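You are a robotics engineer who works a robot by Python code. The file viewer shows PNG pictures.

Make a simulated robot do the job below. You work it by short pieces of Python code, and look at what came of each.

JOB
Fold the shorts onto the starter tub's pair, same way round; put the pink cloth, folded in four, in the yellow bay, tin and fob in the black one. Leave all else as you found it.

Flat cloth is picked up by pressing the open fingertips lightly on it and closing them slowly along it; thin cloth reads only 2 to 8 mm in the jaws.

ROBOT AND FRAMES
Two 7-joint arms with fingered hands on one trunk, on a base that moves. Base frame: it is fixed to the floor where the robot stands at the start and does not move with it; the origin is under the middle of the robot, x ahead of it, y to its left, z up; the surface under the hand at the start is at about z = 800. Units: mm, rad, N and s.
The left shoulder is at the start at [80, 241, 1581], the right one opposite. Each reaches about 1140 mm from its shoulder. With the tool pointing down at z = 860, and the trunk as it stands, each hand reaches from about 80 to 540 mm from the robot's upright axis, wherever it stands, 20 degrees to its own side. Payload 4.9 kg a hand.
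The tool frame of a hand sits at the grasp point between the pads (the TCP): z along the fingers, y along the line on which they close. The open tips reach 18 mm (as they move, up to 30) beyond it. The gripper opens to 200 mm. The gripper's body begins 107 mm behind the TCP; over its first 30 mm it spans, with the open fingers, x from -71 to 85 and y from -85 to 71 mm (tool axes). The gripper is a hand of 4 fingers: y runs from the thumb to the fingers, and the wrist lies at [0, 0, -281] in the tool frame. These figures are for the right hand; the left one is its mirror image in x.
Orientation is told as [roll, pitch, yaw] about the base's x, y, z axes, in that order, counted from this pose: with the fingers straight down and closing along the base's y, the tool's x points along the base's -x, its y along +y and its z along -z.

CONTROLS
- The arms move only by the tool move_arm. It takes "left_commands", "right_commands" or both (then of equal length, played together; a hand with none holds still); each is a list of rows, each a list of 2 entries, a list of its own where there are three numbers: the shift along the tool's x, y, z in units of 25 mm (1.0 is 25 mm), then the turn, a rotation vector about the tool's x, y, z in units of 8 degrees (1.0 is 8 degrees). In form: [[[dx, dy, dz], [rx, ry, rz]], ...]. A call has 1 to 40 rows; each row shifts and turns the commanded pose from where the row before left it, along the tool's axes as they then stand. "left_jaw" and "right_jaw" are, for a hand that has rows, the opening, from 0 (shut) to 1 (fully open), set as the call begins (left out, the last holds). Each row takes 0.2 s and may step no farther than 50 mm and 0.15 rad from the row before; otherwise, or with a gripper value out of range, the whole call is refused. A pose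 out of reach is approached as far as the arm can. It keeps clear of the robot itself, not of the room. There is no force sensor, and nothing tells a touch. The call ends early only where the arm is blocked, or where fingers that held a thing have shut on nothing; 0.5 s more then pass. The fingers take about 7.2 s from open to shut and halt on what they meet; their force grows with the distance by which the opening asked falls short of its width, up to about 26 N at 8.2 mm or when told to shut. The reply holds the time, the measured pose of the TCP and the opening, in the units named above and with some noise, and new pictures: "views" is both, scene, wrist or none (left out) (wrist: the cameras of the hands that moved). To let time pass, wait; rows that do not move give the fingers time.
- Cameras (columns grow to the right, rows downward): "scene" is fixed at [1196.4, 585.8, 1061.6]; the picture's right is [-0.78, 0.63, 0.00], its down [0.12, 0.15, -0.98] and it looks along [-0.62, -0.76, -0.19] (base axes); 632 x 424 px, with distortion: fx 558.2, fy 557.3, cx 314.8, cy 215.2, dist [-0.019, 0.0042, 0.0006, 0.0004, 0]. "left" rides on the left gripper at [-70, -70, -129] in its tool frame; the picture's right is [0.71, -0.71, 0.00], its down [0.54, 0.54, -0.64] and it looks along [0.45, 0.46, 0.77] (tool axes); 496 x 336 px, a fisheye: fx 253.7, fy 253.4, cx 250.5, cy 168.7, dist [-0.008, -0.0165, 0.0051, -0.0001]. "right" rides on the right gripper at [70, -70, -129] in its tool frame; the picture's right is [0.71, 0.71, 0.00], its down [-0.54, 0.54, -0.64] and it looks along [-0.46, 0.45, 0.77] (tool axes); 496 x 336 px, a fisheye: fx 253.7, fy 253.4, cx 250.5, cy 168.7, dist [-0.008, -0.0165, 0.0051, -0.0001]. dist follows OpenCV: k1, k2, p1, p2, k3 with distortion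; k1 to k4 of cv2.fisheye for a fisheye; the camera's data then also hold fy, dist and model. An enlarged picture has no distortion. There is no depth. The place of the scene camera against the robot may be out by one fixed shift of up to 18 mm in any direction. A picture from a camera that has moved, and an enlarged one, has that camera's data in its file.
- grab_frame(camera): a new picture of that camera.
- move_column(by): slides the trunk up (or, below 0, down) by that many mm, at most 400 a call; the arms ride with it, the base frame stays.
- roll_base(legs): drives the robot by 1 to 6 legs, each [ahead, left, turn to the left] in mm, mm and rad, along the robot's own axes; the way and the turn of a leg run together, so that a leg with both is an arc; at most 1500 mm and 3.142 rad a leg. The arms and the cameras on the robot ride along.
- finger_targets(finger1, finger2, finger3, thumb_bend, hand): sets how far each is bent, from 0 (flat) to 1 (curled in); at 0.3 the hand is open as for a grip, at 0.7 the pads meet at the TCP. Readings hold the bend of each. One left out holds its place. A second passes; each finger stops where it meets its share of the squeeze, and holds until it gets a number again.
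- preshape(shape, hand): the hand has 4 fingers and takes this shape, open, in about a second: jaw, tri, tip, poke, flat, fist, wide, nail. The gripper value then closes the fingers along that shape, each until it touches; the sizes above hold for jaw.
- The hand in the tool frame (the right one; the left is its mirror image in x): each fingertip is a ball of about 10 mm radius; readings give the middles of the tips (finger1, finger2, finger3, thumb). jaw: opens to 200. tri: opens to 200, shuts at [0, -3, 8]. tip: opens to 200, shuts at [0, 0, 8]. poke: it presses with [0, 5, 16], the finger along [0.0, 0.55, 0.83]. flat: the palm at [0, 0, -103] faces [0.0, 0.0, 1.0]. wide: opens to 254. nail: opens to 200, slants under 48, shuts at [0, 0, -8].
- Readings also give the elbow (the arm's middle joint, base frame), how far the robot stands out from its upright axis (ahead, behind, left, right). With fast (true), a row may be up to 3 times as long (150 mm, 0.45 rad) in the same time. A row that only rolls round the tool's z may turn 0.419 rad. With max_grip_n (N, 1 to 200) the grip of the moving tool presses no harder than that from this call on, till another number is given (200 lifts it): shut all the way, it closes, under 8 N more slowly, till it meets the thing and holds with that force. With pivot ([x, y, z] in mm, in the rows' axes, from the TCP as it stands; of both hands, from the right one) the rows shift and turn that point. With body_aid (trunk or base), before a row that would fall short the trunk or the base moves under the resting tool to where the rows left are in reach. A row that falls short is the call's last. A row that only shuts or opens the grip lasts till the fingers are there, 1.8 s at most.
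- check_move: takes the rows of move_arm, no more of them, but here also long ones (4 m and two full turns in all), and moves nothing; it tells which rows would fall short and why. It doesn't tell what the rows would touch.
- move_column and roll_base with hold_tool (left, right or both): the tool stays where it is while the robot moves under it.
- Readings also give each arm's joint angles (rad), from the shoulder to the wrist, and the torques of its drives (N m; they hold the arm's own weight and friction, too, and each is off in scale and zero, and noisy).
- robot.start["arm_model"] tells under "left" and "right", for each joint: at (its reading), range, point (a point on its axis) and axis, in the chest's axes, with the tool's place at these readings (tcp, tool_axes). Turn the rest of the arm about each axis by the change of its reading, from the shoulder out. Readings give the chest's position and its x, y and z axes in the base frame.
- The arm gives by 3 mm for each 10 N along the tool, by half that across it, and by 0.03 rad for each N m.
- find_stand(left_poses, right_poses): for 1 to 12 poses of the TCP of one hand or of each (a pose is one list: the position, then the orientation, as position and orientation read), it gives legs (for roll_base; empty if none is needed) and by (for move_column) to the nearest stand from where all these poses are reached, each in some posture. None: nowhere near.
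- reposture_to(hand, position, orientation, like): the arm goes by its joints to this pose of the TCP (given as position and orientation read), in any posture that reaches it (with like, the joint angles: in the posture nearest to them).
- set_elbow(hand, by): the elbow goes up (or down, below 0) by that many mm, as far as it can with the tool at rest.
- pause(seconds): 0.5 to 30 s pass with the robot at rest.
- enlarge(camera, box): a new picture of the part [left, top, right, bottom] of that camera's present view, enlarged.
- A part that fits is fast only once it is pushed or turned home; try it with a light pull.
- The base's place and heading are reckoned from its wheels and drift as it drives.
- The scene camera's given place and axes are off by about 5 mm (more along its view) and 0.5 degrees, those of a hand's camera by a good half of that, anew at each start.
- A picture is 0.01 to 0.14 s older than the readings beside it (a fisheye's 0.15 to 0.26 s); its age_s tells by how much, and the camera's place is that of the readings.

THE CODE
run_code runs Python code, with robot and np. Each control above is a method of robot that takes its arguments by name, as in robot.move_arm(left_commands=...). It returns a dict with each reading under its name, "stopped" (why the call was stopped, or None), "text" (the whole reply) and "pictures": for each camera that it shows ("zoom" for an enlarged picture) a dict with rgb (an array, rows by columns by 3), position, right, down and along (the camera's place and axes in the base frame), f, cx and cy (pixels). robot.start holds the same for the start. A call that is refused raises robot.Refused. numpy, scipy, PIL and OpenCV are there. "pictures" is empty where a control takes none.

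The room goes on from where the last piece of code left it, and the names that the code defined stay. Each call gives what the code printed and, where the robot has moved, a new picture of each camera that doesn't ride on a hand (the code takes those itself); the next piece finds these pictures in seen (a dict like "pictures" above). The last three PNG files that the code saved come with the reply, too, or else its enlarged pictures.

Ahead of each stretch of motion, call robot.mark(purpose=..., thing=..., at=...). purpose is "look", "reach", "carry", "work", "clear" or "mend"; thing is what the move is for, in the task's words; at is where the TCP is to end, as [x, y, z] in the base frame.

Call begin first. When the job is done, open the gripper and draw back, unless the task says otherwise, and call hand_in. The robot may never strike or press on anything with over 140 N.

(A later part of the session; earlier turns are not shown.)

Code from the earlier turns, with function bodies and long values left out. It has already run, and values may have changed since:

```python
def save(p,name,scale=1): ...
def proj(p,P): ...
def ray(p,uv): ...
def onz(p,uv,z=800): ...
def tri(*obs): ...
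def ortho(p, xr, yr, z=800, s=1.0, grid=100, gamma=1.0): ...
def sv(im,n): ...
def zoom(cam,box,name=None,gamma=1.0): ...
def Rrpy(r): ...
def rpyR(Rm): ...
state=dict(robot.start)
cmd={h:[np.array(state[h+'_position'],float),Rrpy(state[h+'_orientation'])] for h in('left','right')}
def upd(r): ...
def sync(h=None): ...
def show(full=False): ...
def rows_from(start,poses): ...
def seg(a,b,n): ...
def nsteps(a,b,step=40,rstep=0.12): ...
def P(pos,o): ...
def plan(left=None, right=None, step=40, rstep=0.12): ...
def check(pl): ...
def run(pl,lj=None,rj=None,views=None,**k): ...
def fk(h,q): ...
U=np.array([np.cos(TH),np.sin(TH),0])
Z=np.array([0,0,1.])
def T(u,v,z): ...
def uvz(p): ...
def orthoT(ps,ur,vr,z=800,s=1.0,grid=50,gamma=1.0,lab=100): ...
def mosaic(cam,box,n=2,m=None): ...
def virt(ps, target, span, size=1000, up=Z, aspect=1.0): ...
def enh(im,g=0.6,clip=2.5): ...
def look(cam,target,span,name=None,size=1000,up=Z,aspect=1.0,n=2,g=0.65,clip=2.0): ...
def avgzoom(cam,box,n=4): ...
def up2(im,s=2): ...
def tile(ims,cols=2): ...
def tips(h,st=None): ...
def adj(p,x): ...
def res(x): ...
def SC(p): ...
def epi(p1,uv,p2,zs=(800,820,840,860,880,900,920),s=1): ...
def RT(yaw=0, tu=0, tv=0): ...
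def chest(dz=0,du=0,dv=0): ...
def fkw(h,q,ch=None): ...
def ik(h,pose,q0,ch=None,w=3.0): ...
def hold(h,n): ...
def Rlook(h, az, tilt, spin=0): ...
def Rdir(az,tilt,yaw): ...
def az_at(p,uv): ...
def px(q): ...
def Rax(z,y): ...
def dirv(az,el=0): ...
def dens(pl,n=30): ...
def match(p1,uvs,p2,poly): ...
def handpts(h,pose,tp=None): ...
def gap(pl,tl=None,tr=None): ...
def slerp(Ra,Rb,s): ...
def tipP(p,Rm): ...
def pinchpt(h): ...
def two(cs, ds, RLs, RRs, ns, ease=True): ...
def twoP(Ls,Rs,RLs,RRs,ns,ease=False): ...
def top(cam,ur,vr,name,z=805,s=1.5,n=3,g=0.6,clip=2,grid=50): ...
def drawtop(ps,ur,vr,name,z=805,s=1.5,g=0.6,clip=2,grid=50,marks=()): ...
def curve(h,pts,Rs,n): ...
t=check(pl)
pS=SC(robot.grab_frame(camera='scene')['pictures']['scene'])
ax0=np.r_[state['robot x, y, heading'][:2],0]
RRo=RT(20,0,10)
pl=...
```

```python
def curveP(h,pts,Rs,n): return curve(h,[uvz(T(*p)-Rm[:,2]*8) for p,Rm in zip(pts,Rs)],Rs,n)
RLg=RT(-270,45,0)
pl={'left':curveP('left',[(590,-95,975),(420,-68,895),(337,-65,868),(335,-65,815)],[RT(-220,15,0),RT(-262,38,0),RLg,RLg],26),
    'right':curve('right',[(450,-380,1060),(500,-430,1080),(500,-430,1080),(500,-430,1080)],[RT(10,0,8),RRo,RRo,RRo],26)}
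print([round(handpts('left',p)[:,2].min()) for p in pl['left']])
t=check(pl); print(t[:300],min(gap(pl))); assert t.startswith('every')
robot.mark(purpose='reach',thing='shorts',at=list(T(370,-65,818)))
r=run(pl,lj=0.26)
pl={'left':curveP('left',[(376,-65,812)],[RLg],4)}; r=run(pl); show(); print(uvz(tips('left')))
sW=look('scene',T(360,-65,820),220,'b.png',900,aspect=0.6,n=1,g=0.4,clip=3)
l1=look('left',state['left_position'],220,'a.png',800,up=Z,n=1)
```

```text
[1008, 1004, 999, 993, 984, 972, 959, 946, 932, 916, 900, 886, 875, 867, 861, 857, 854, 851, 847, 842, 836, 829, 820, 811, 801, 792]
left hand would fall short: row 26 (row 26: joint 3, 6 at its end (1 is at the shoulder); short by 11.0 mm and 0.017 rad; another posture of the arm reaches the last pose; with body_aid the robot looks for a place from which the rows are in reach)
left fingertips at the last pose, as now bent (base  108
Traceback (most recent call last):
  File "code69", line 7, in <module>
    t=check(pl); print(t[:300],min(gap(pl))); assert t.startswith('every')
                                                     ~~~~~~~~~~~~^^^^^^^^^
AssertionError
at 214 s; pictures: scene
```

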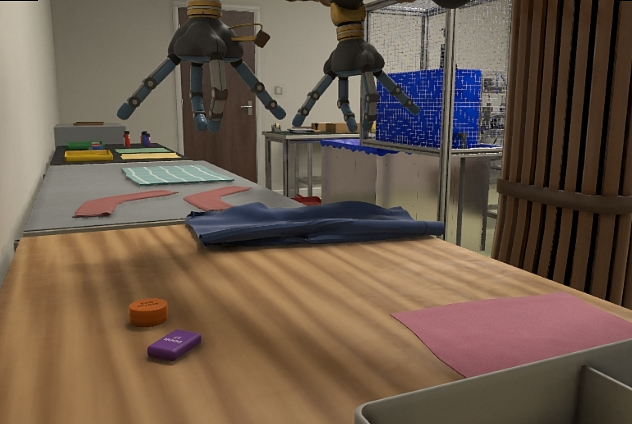

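```python
RLg=RT(-270,35,0)
pl={'left':curveP('left',[(590,-95,975),(425,-68,898),(350,-65,868),(346,-65,812),(383,-65,809)],[RT(-220,12,0),RT(-262,30,0),RLg,RLg,RLg],30),
    'right':curve('right',[(450,-380,1060),(500,-430,1080),(500,-430,1080),(500,-430,1080),(500,-430,1080)],[RT(10,0,8),RRo,RRo,RRo,RRo],30)}
print([tuple(uvz(p[0]+p[1]@np.array([0,38,8]))[[0,2]].astype(int).tolist()) for p in pl['left'][14:]])
t=check(pl); print(t[:300],min(gap(pl))); assert t.startswith('every')
robot.mark(purpose='reach',thing='shorts',at=list(pl['left'][-1][0]))
r=run(pl,lj=0.28); show(); print(uvz(tips('left')))
sW=look('scene',T(360,-65,820),220,'b.png',900,aspect=0.6,n=1,g=0.4,clip=3)
l1=look('left',state['left_position'],220,'a.png',800,up=Z,n=1)
```

```text
[(343, 861), (333, 857), (325, 852), (318, 846), (314, 838), (311, 828), (310, 817), (310, 807), (311, 797), (314, 790), (319, 785), (324, 782), (330, 782), (337, 783), (344, 785), (351, 787)]
every row is in reach
left fingertips at the last pose, as now bent (base frame): [[379.0, -27.0, 823.0], [322.0, -161.0, 788.0], [296.0, -305.0, 825.0], [375.0, -176.0, 827.0]]
right fingertips at the last pose, as now bent (base frame): [[212.0, -564.0, 1084.0], [357.0, -519.0, 1077.0], [503.0, -5 111
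left [344.6, -167.0, 814.2] [-0.611, 0.002, 1.288] w 55.4 err [-0.1  2.2 -1.4] q [0.089, 1.381, -2.52, 2.4, 0.377, -1.702, -0.476] elb [536.0, -7.0, 1240.0]
right [359.0, -553.8, 1079.3] [0.169, -0.058, 0.058] w 49.1 err [ 0.7 -0.1 -0.7] q [1.353, 1.737, -1.66, 2.278, 1.754, -1.258, -1.042] elb [-13.0, -801.0, 1427.0]
t 220.8 base [-28.0, -101.1, -0.293] chest [-25.0, -107.4, 1357.2] stopped None
[[ 370.7   80.9  823.1]
 [ 351.1  -62.8  785.9]
 [ 371.1 -209.2  825.1]
 [ 413.3  -62.4  828.8]]
at 221 s; pictures: scene, b.png, a.png
```

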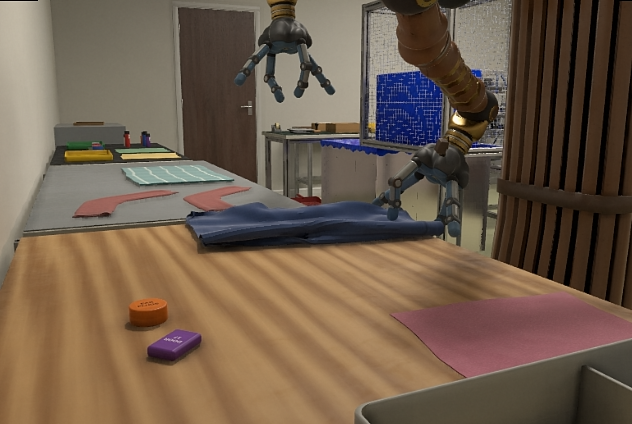

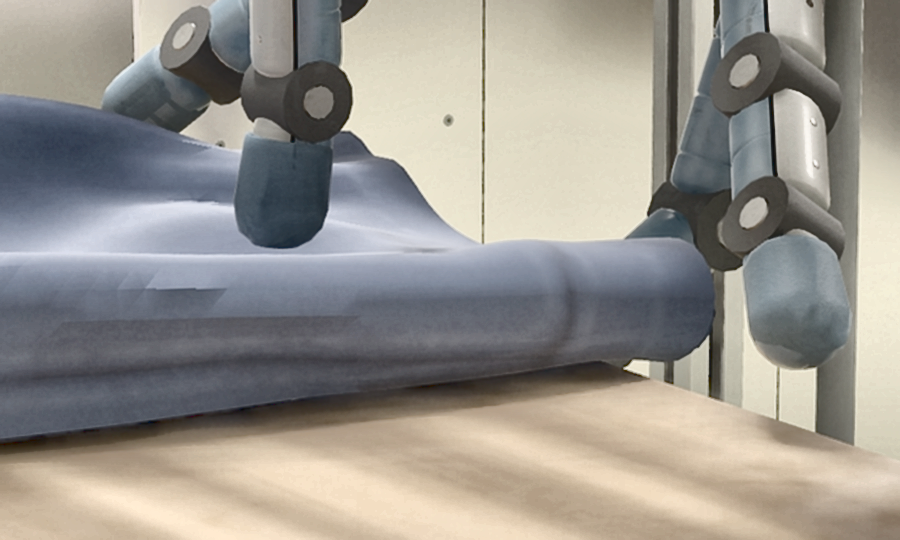

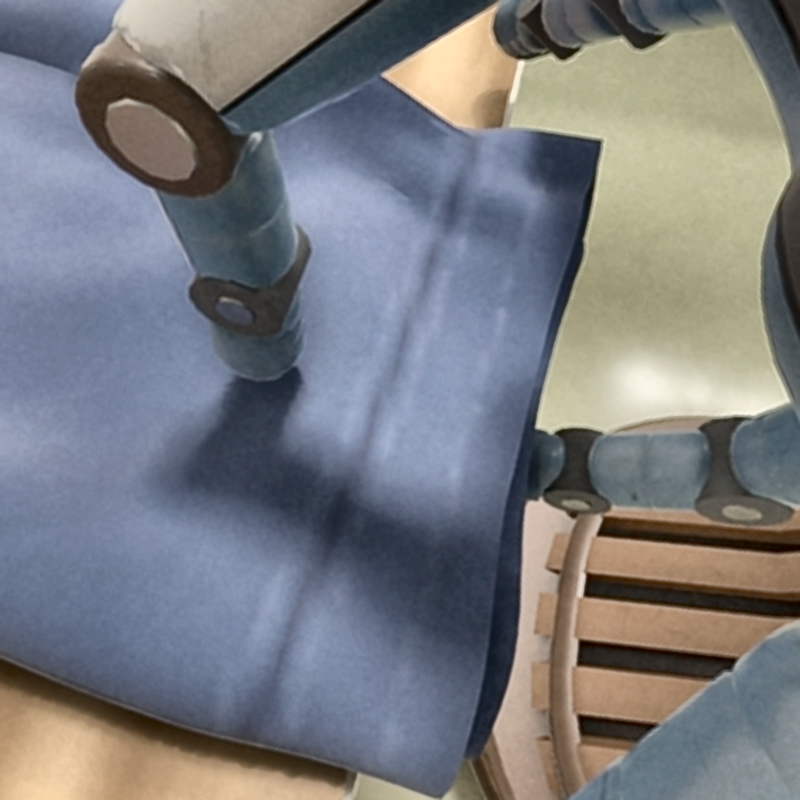

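```python
pl={'left':curveP('left',[(367,-65,821)],[RLg],7)}; pl['left']+=[pl['left'][-1]]*4
r=run(pl,lj=0); show(True); print(uvz(tips('left')))
sW=look('scene',T(360,-65,820),220,'b.png',900,aspect=0.6,n=1,g=0.4,clip=3)
l1=look('left',state['left_position'],220,'a.png',800,up=Z,n=1)
tR=top('right',(280,920),(-320,120),'c.png',n=2,z=815)
```

```text
left [329.0, -162.9, 826.1] [-0.611, 0.002, 1.288] w 0.0 err [-0.3  1.8 -1.5] q [0.075, 1.365, -2.506, 2.438, 0.387, -1.758, -0.461] elb [533.0, -13.0, 1234.0]
   tips [[-133.1, 0.2, -2.7], [1.1, 13.1, 12.1], [135.3, -0.4, -4.6], [-0.1, -7.7, 8.7]] tq [0.57, 22.21, 6.07, 6.39, -0.04, -0.87, 0.05]
right [359.1, -553.9, 1079.3] [0.169, -0.058, 0.058] w 49.1 err [ 0.8 -0.2 -0.7] q [1.353, 1.737, -1.66, 2.278, 1.754, -1.258, -1.042] elb [-13.0, -801.0, 1427.0]
   tips [[146.2, -0.3, -12.6], [-0.1, 34.6, 8.1], [-146.1, 0.1, -14.3], [-0.6, -34.1, 8.0]] tq [-0.1, 23.52, 10.85, -1.2, 0.28, 0.32, 0.17]
t 223.5 base [-28.0, -101.1, -0.293] chest [-24.9, -107.5, 1357.2] stopped None
[[ 359.4   69.7  827.9]
 [ 357.8  -64.5  808.7]
 [ 359.8 -198.7  830.4]
 [ 372.9  -63.2  823.4]]
at 224 s; pictures: scene, b.png, a.png, c.png
```

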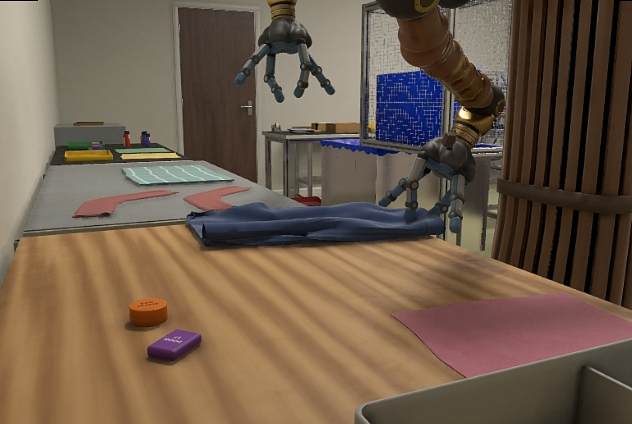

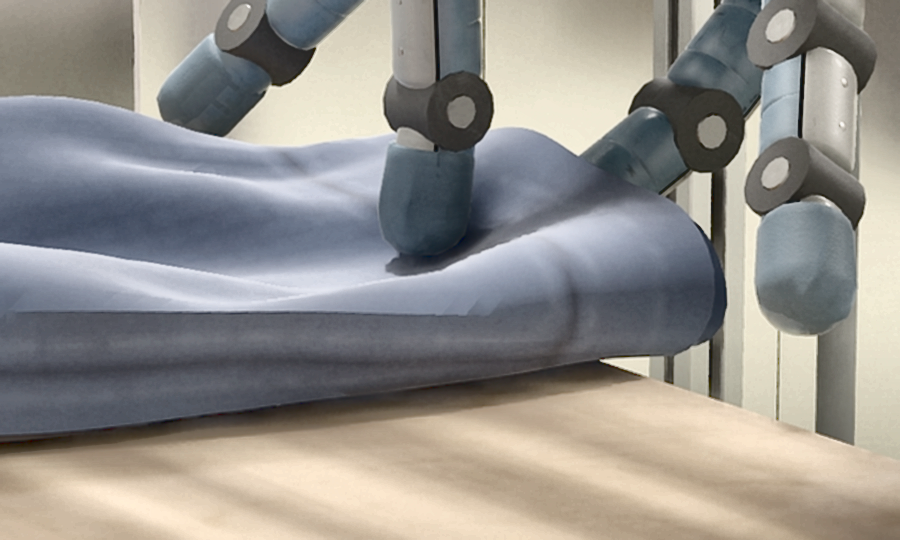

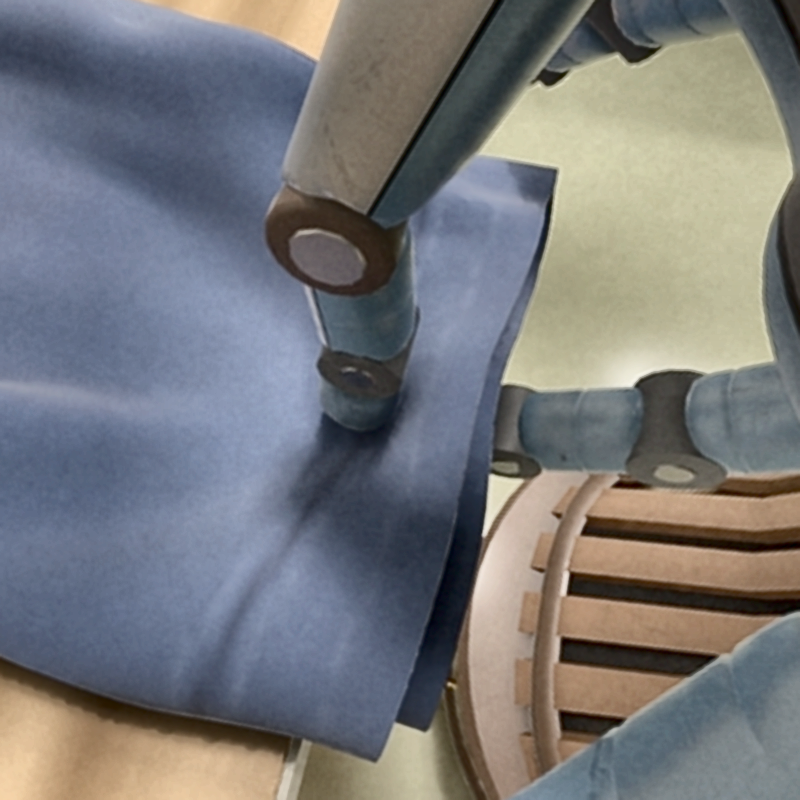

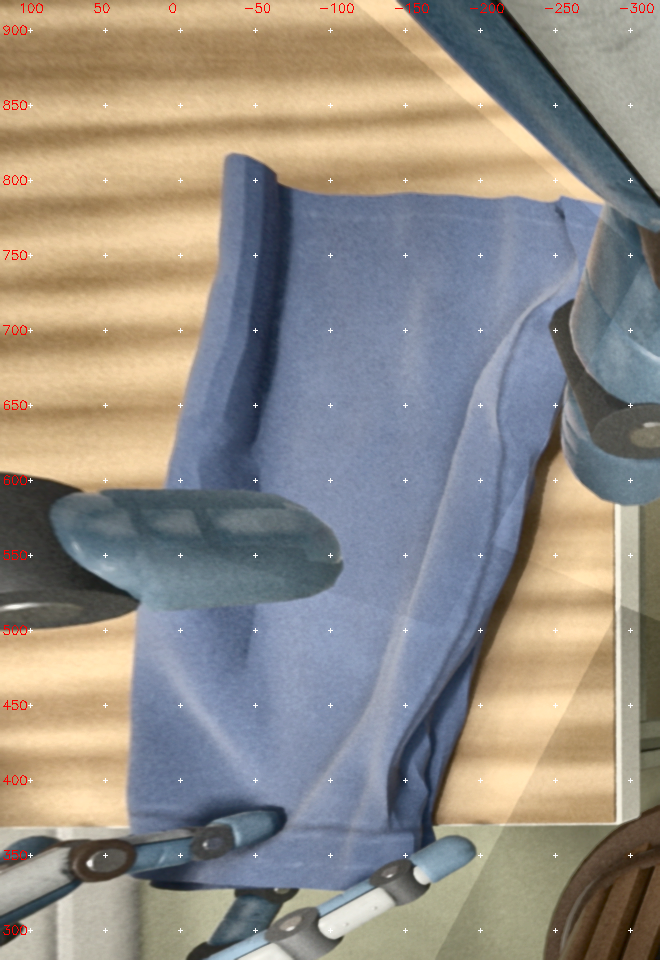

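```python
robot.mark(purpose='work',thing='shorts',at=list(T(845,-106,870)))
pl={'left':curveP('left',[(392,-67,900),(480,-73,990),(610,-85,1025),(720,-95,995)],[RT(-270,30,0),RT(-270,22,0),RT(-271,12,0),RT(-272,6,0)],24)}
t=check(pl); print(t[:200],min(gap(pl))); assert t.startswith('every')
r=run(pl); show()
s1=look('scene',T(650,-80,900),560,'a.png',1000,aspect=0.65,n=2,g=0.42)
g1=look('right',T(680,-100,880),560,'b.png',900,up=Z,n=2,aspect=0.8,g=0.5)
```

```text
every row is in reach
left fingertips at the last pose, as now bent (base frame): [[704.0, -168.0, 1004.0], [651.0, -289.0, 989.0], [621.0, -416.0, 1003.0], [671.0, -295.0, 994.0]] 148
left [353.7, -173.0, 904.6] [-0.524, -0.003, 1.286] w 0.0 err [-309.4  121.2  -98.4] q [0.187, 1.552, -2.316, 2.555, 0.604, -1.642, -0.585] elb [558.0, 27.0, 1320.0]
right [359.0, -553.9, 1079.3] [0.171, -0.058, 0.058] w 49.1 err [ 0.7 -0.2 -0.7] q [1.354, 1.737, -1.66, 2.278, 1.754, -1.258, -1.042] elb [-14.0, -801.0, 1427.0]
t 225.6 base [-28.0, -101.1, -0.293] chest [-24.7, -107.4, 1357.2] stopped None
at 226 s; pictures: scene, a.png, b.png
```

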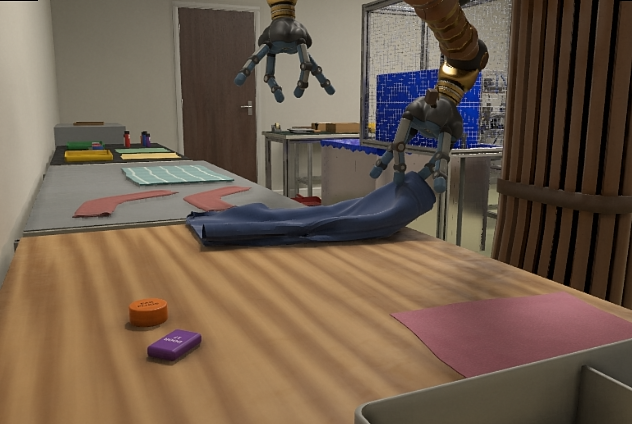

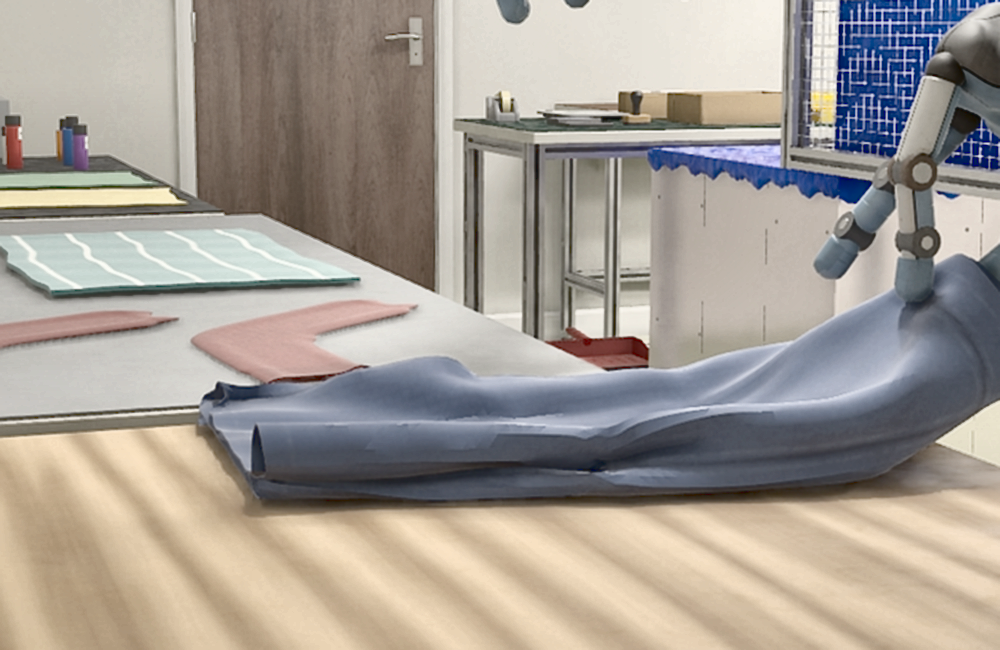

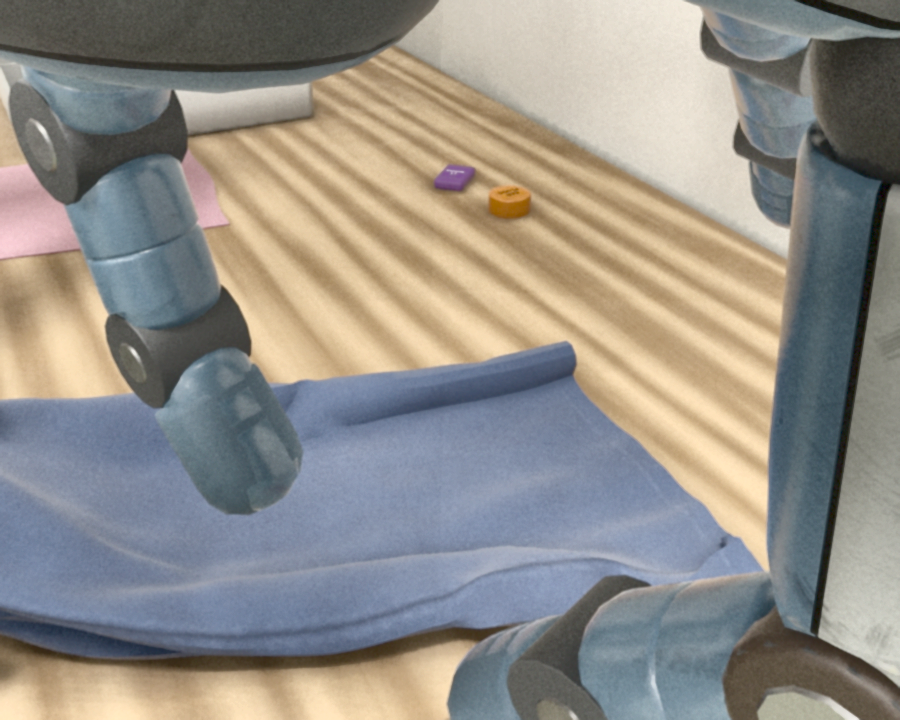

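```python
print(r['text'][:300]); print([k for k in r.keys()])
_run=run
def run(pl,**k):
    r=_run(pl,**k)
    for h in pl:
        if np.linalg.norm(np.array(state[h+'_position'])-cmd[h][0])>12: print('SHORT',h,r['text'][:200]); sync(h)
    return r
sync('left')
pl={'left':curveP('left',[(435,-70,948),(515,-76,1003),(615,-85,1025),(720,-95,995)],[RT(-270,16,0),RT(-270,10,0),RT(-271,7,0),RT(-272,5,0)],20)}
t=check(pl); print(t[:200],min(gap(pl))); assert t.startswith('every')
r=run(pl); show()
s1=look('scene',T(650,-80,900),560,'a.png',1000,aspect=0.65,n=2,g=0.42)
g1=look('right',T(680,-100,880),560,'b.png',900,up=Z,n=2,aspect=0.8,g=0.5)
```

```text
t: 225.6
left_position: [353.7, -173.0, 904.6]
left_orientation: [-0.524, -0.003, 1.286]
left_grip_width: 0.0
left_shape: tip
left_bend: [0.19, 0.67, 0.26, 0.7]
left_fingertips: [[-122.9, -0.4, 4.0], [1.1, 13.1, 12.1], [116.0, -0.1, 6.8], [-0.5, -6.9, 8.9]]
left_joint angles: [0.187, 1.552, -2.316, 
['stopped', 'text', 't', 'left_position', 'left_orientation', 'left_grip_width', 'left_shape', 'left_bend', 'left_fingertips', 'left_joint angles', 'left_joint torques', 'left_elbow', 'left hand out of reach, approached as far as the arm can', 'right_position', 'right_orientation', 'right_grip_width', 'right_shape', 'right_bend', 'right_fingertips', 'right_joint angles', 'right_joint torques', 'right_elbow', "left joints allow a turn about the tool's z of", 'trunk travel left (down, up)', 'robot x, y, heading', 'stands out', 'chest position', 'chest axes', 'pictures']
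every row is in reach
left fingertips at the last pose, as now bent (base frame): [[702.0, -178.0, 1000.0], [651.0, -291.0, 991.0], [627.0, -404.0, 997.0], [670.0, -297.0, 995.0]] 171
left [662.9, -294.5, 1004.0] [-0.092, -0.005, 1.253] w 0.0 err [-0.3 -0.3  1. ] q [0.379, 1.751, -1.904, 1.637, 1.641, -1.199, -1.934] elb [561.0, 103.0, 1418.0]
right [358.5, -553.8, 1079.2] [0.171, -0.058, 0.058] w 49.1 err [ 0.2 -0.1 -0.8] q [1.36, 1.744, -1.648, 2.281, 1.768, -1.264, -1.044] elb [-16.0, -800.0, 1425.0]
t 230.7 base [-28.0, -101.1, -0.293] chest [-23.6, -107.5, 1351.0] stopped None
at 231 s; pictures: scene, a.png, b.png
```

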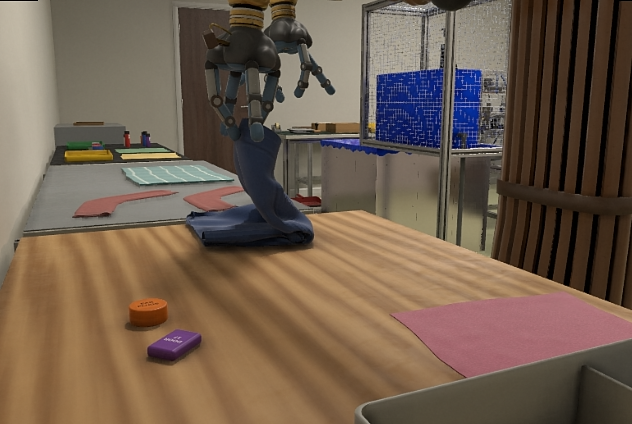

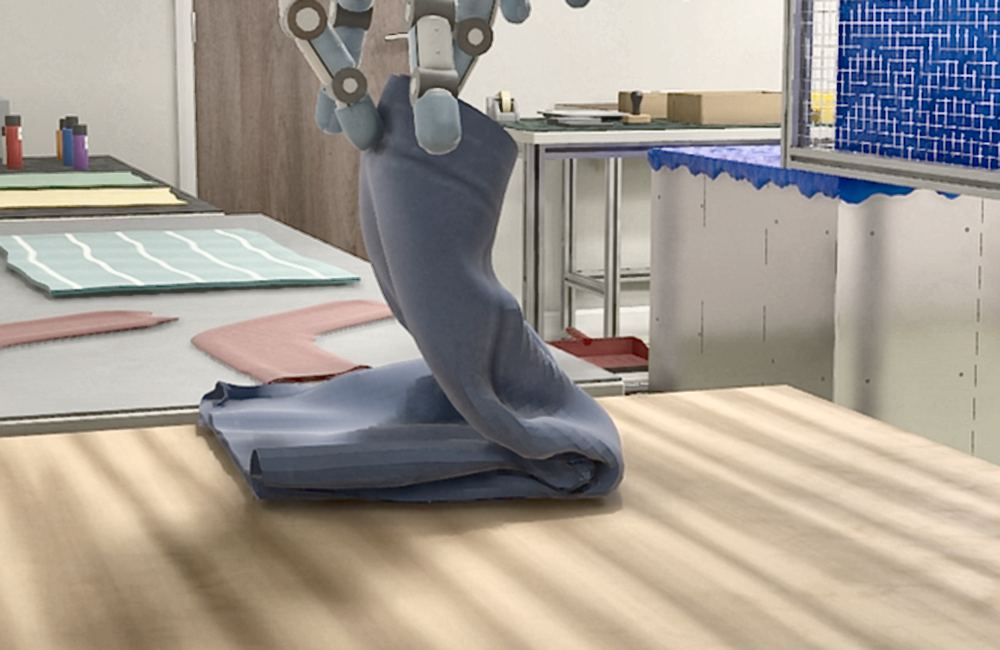

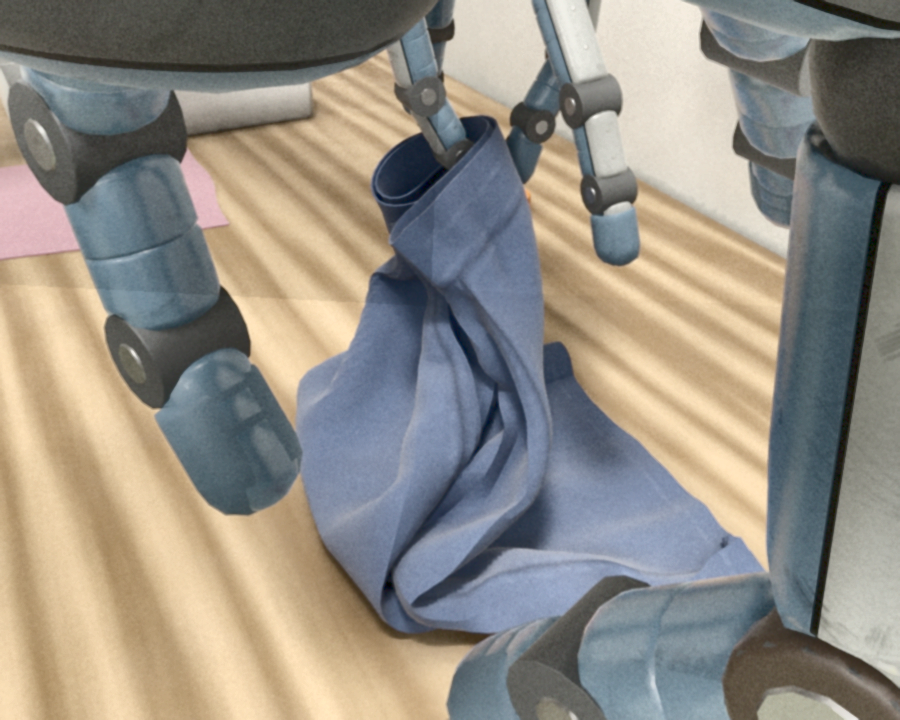

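```python
show(True)
```

```text
left [662.9, -294.5, 1004.0] [-0.092, -0.005, 1.253] w 0.0 err [-0.3 -0.3  1. ] q [0.379, 1.751, -1.904, 1.637, 1.641, -1.199, -1.934] elb [561.0, 103.0, 1418.0]
   tips [[-122.9, -0.4, 4.0], [0.5, 13.8, 11.7], [116.0, -0.1, 6.8], [-0.8, -6.4, 8.1]] tq [-0.25, 33.96, 12.88, -3.93, 0.16, 0.3, 0.01]
right [358.5, -553.8, 1079.2] [0.171, -0.058, 0.058] w 49.1 err [ 0.2 -0.1 -0.8] q [1.36, 1.744, -1.648, 2.281, 1.768, -1.264, -1.044] elb [-16.0, -800.0, 1425.0]
   tips [[146.2, -0.3, -12.6], [-0.1, 34.6, 8.1], [-146.1, 0.1, -14.3], [-0.6, -34.1, 8.0]] tq [0.1, 23.93, 11.78, -1.16, 0.29, 0.33, 0.13]
t 230.7 base [-28.0, -101.1, -0.293] chest [-23.6, -107.5, 1351.0] stopped None
at 231 s; pictures: none, as the robot has not moved
```

```python
vc=look('right',T(720,-120,880),520,'a.png',size=1000,aspect=0.8)
vs=look('scene',T(720,-120,880),520,'b.png',size=1000,aspect=0.7)
print(uvz(state['left_position']), cmd['left'])
```

```text
[ 719.1  -95.4 1004. ] [array([ 663.21210349, -294.22303749, 1003.        ]), array([[-0.31552164, -0.94522776,  0.08360972],
       [-0.94891351,  0.3145753 , -0.02460768],
       [-0.00304169, -0.08710265, -0.9961947 ]])]
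at 231 s; pictures: a.png, b.png
```

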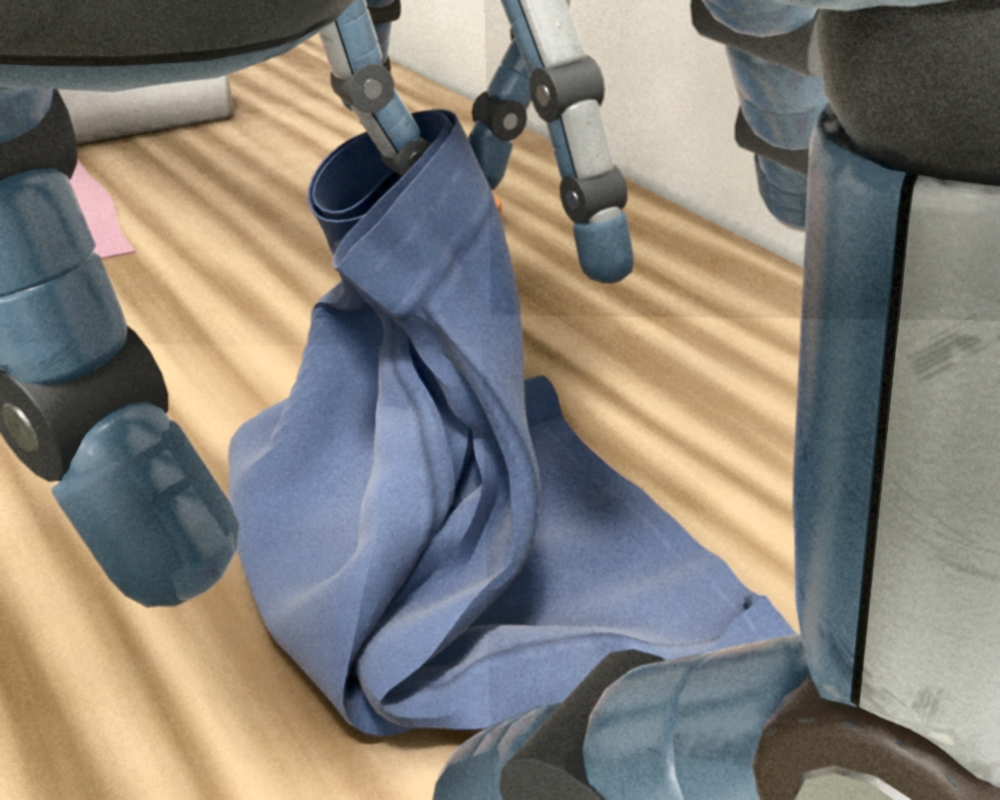

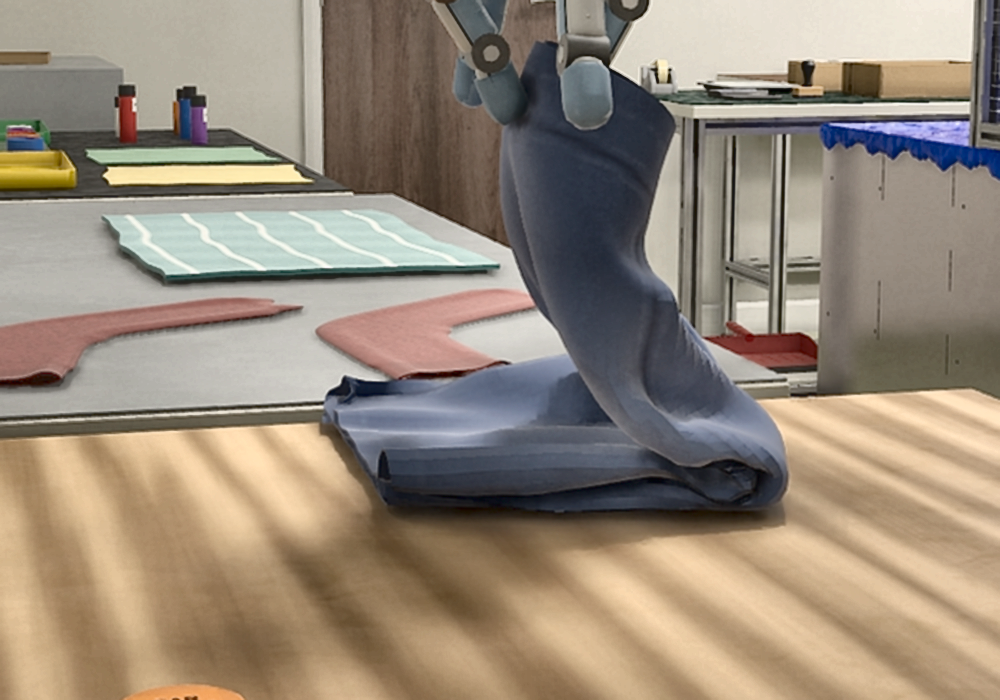

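```python
c=curveP('left',[(785,-100,945),(830,-104,895),(850,-106,862)],[RT(-273,5,0),RT(-274,5,0),RT(-274,5,0)],9)
pl={'left':c} if not isinstance(c,dict) else c
print(check(pl))
print([np.round(uvz(p[0])) for p in pl['left']])
```

```text
every row is in reach
left fingertips at the last pose, as now bent (base frame): [[828.0, -227.0, 867.0], [772.0, -338.0, 858.0], [745.0, -451.0, 864.0], [791.0, -344.0, 863.0]]
[array([742., -97., 987.]), array([764., -98., 970.]), array([ 784., -100.,  953.]), array([ 802., -102.,  935.]), array([ 817., -103.,  918.]), array([ 829., -104.,  903.]), array([ 838., -105.,  890.]), array([ 844., -106.,  880.]), array([ 849., -106.,  870.])]
at 231 s; pictures: scene
```

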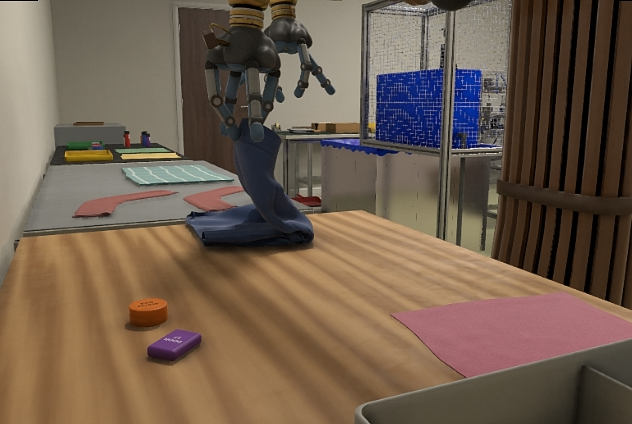

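```python
robot.mark(purpose='work',thing='shorts',at=list(T(849,-106,870)))
r=run(pl)
show()
vc=look('right',T(740,-120,840),520,'a.png',size=1000,aspect=0.8)
vs=look('scene',T(740,-120,850),520,'b.png',size=1000,aspect=0.6)
```

```text
left [784.1, -342.0, 870.2] [-0.084, -0.003, 1.216] w 0.0 err [-0.7 -0.5  0.2] q [0.143, 1.47, -1.937, 0.974, 1.627, -1.15, -2.351] elb [550.0, 0.0, 1294.0]
right [358.5, -553.9, 1079.2] [0.169, -0.058, 0.058] w 49.1 err [ 0.2 -0.2 -0.8] q [1.358, 1.74, -1.653, 2.283, 1.761, -1.26, -1.04] elb [-16.0, -801.0, 1426.0]
t 233.3 base [-28.0, -101.1, -0.293] chest [-23.3, -108.1, 1353.9] stopped None
at 234 s; pictures: scene, a.png, b.png
```

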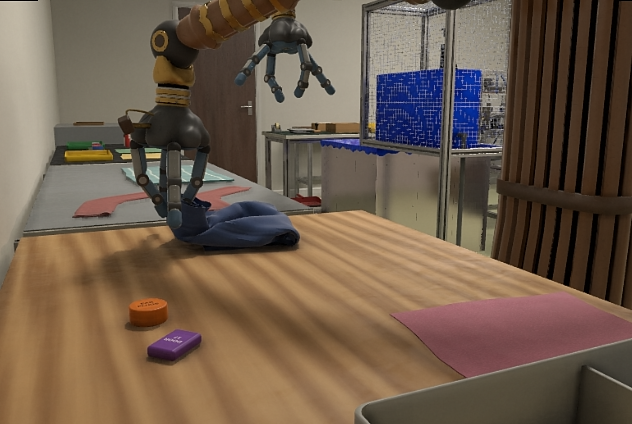

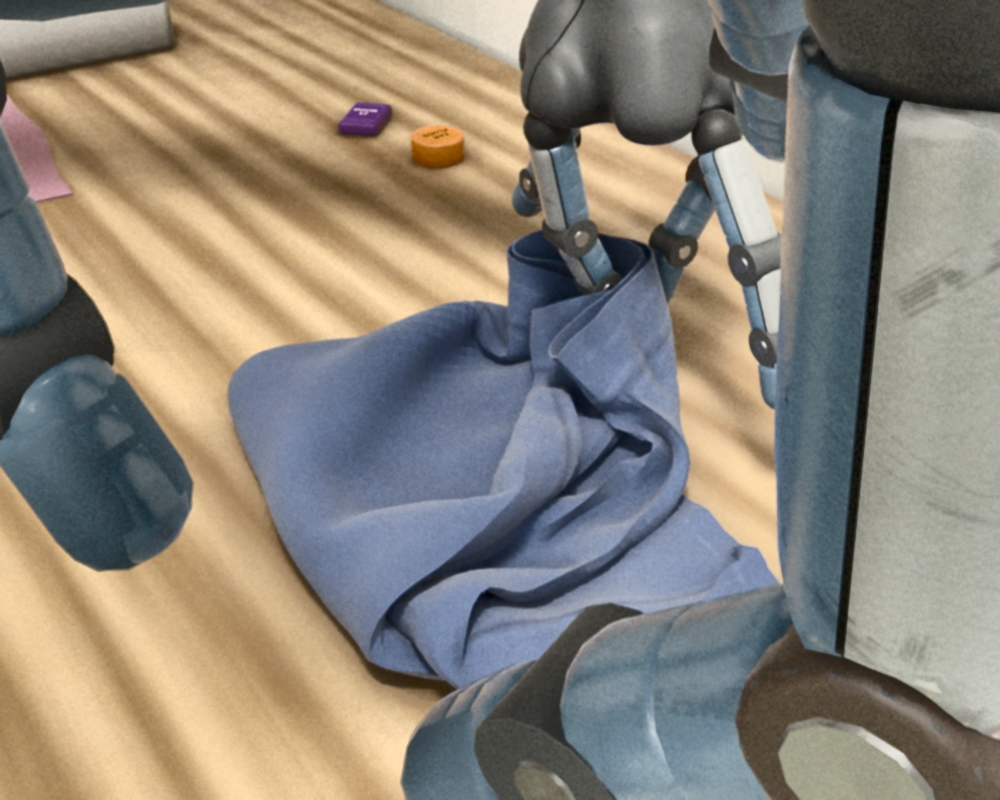

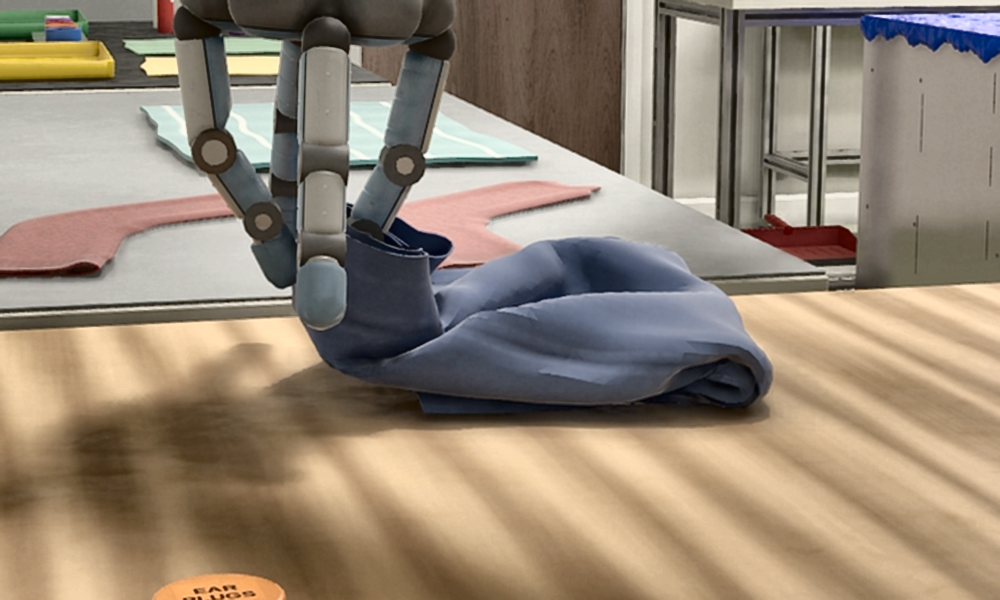

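```python
s=SC(vs)
for nm,uv_,z in (('hem corner',(421,412),803),('spine low',(752,407),803),('spine mid',(772,378),820)):
    print(nm,np.round(uvz(onz(s,uv_,z))))
for nm,uv_,z in (('spine L',(232,385),825),('spine R',(370,662),812),('spine R2',(450,686),805),('hem R',(785,590),805),('hem',(700,505),808)):
    print(nm,np.round(uvz(onz(vc,uv_,z))))
print(np.round(uvz(vc['position'])))
ps=top('left',(550,1000),(-350,100),'c.png',z=820,s=2)
sv(enh(ps[0]['rgb']),'d.png')
```

```text
hem corner [802. -34. 803.]
spine low [645. -11. 803.]
spine mid [640.   2. 820.]
spine L [637.  -8. 825.]
spine R [ 608. -218.  812.]
spine R2 [ 632. -243.  805.]
hem R [ 792. -280.  805.]
hem [ 798. -215.  808.]
[ 458. -541. 1191.]
at 234 s; pictures: c.png, d.png
```

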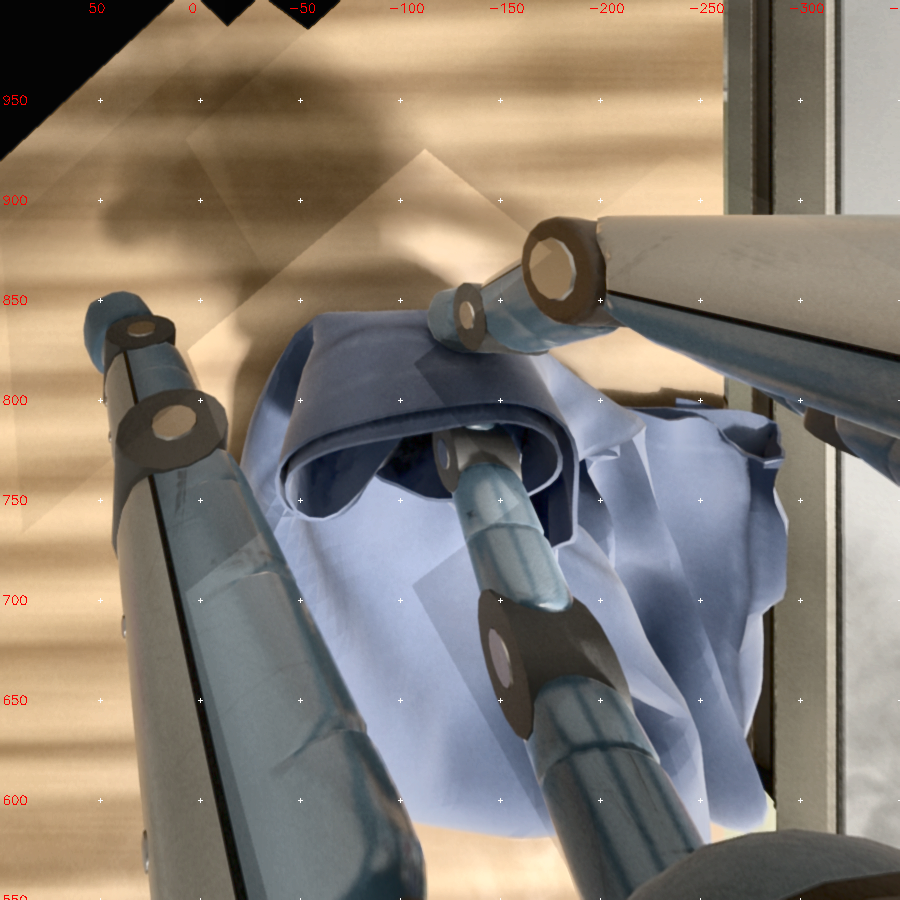

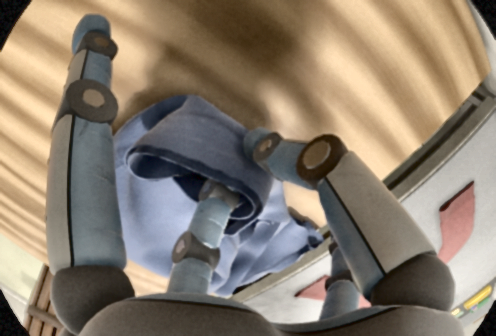

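```python
Rr=RT(-274,5,0)
pl={'left':seg(cmd['left'],P(T(872,-107,866),Rr),6)}
pl2=plan(left=[P(T(872,-107,866),Rr),P(T(935,-110,858),RT(-274,10,0))],step=15)
print(check(pl2))
robot.mark(purpose='work',thing='shorts',at=list(T(872,-107,866)))
r=run(pl,lj=0.2)
show(True)
vc=look('right',T(740,-120,840),520,'a.png',size=1000,aspect=0.8)
vs=look('scene',T(760,-120,850),520,'b.png',size=1000,aspect=0.6)
```

```text
every row is in reach
left fingertips at the last pose, as now bent (base frame): [[909.0, -255.0, 856.0], [854.0, -366.0, 845.0], [826.0, -479.0, 851.0], [872.0, -372.0, 852.0]]
left [806.3, -349.4, 867.0] [-0.087, -0.005, 1.216] w 40.8 err [-0.  -0.6  1. ] q [0.087, 1.44, -1.908, 0.824, 1.641, -1.166, -2.443] elb [541.0, -24.0, 1282.0]
   tips [[-145.7, -0.4, -13.2], [0.2, 30.2, 7.8], [145.6, -0.2, -12.4], [-0.4, -30.0, 7.9]] tq [0.34, 42.42, 8.77, -2.76, 0.21, 0.63, 0.02]
right [358.5, -553.7, 1079.3] [0.169, -0.058, 0.058] w 49.1 err [ 0.2 -0.  -0.7] q [1.358, 1.74, -1.653, 2.283, 1.761, -1.26, -1.04] elb [-16.0, -801.0, 1426.0]
   tips [[146.2, -0.3, -12.6], [-0.1, 34.6, 8.1], [-146.1, 0.1, -14.3], [-0.6, -34.1, 8.0]] tq [0.59, 23.23, 11.53, -1.54, 0.18, 0.32, 0.04]
t 235.5 base [-28.0, -101.1, -0.293] chest [-23.3, -108.0, 1353.9] stopped None
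at 236 s; pictures: scene, a.png, b.png
```

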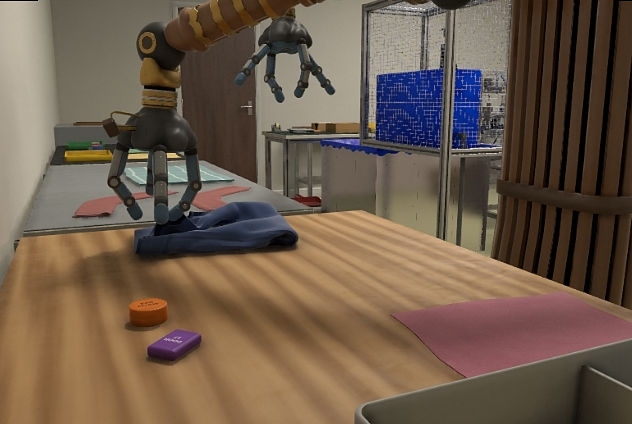

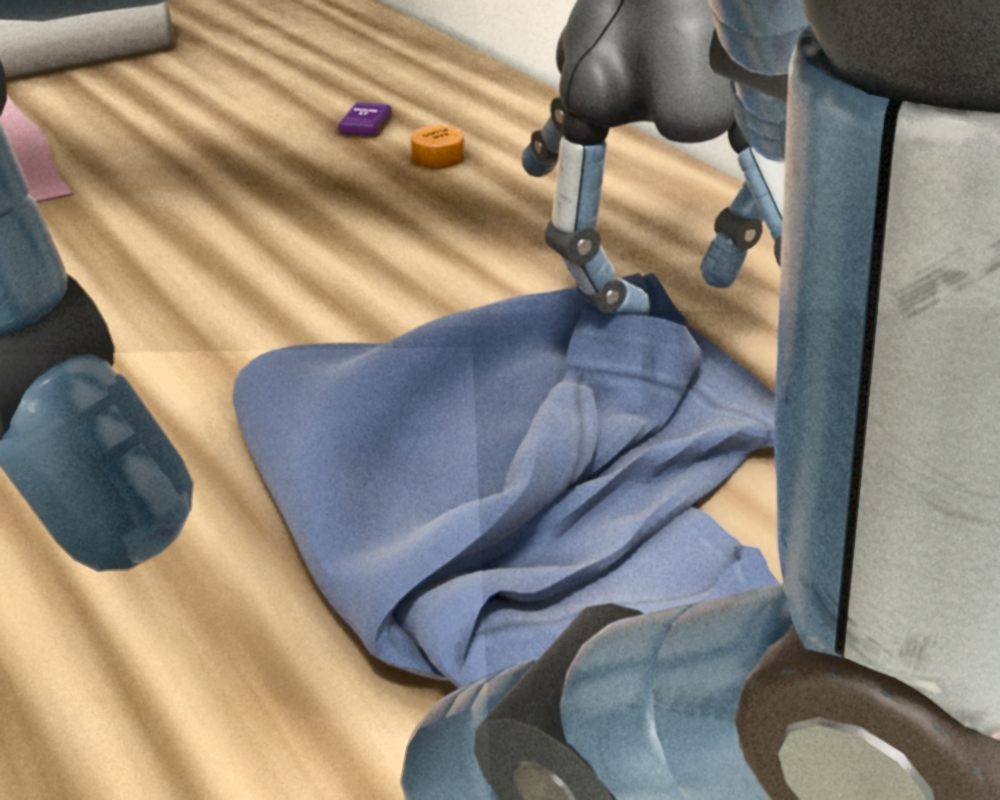

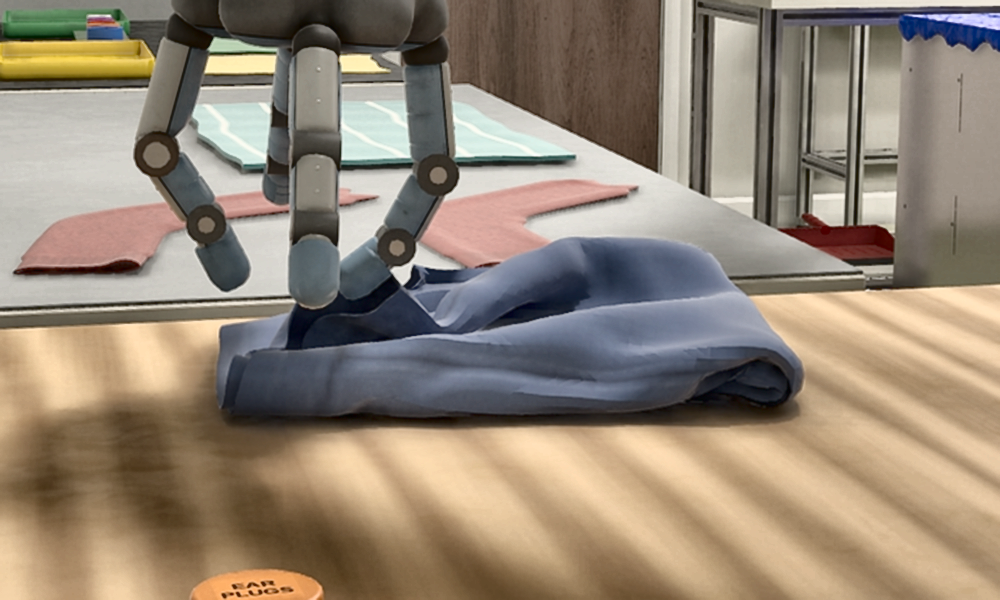

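```python
ps=top('left',(580,1000),(-320,80),'c.png',z=820,s=2.2)
vl=look('left',T(830,-120,820),300,'d.png',size=1000,up=U,aspect=0.9)
vc=look('right',T(820,-130,830),260,'a.png',size=1000,aspect=0.8)
```

```text
at 236 s; pictures: c.png, d.png, a.png
```

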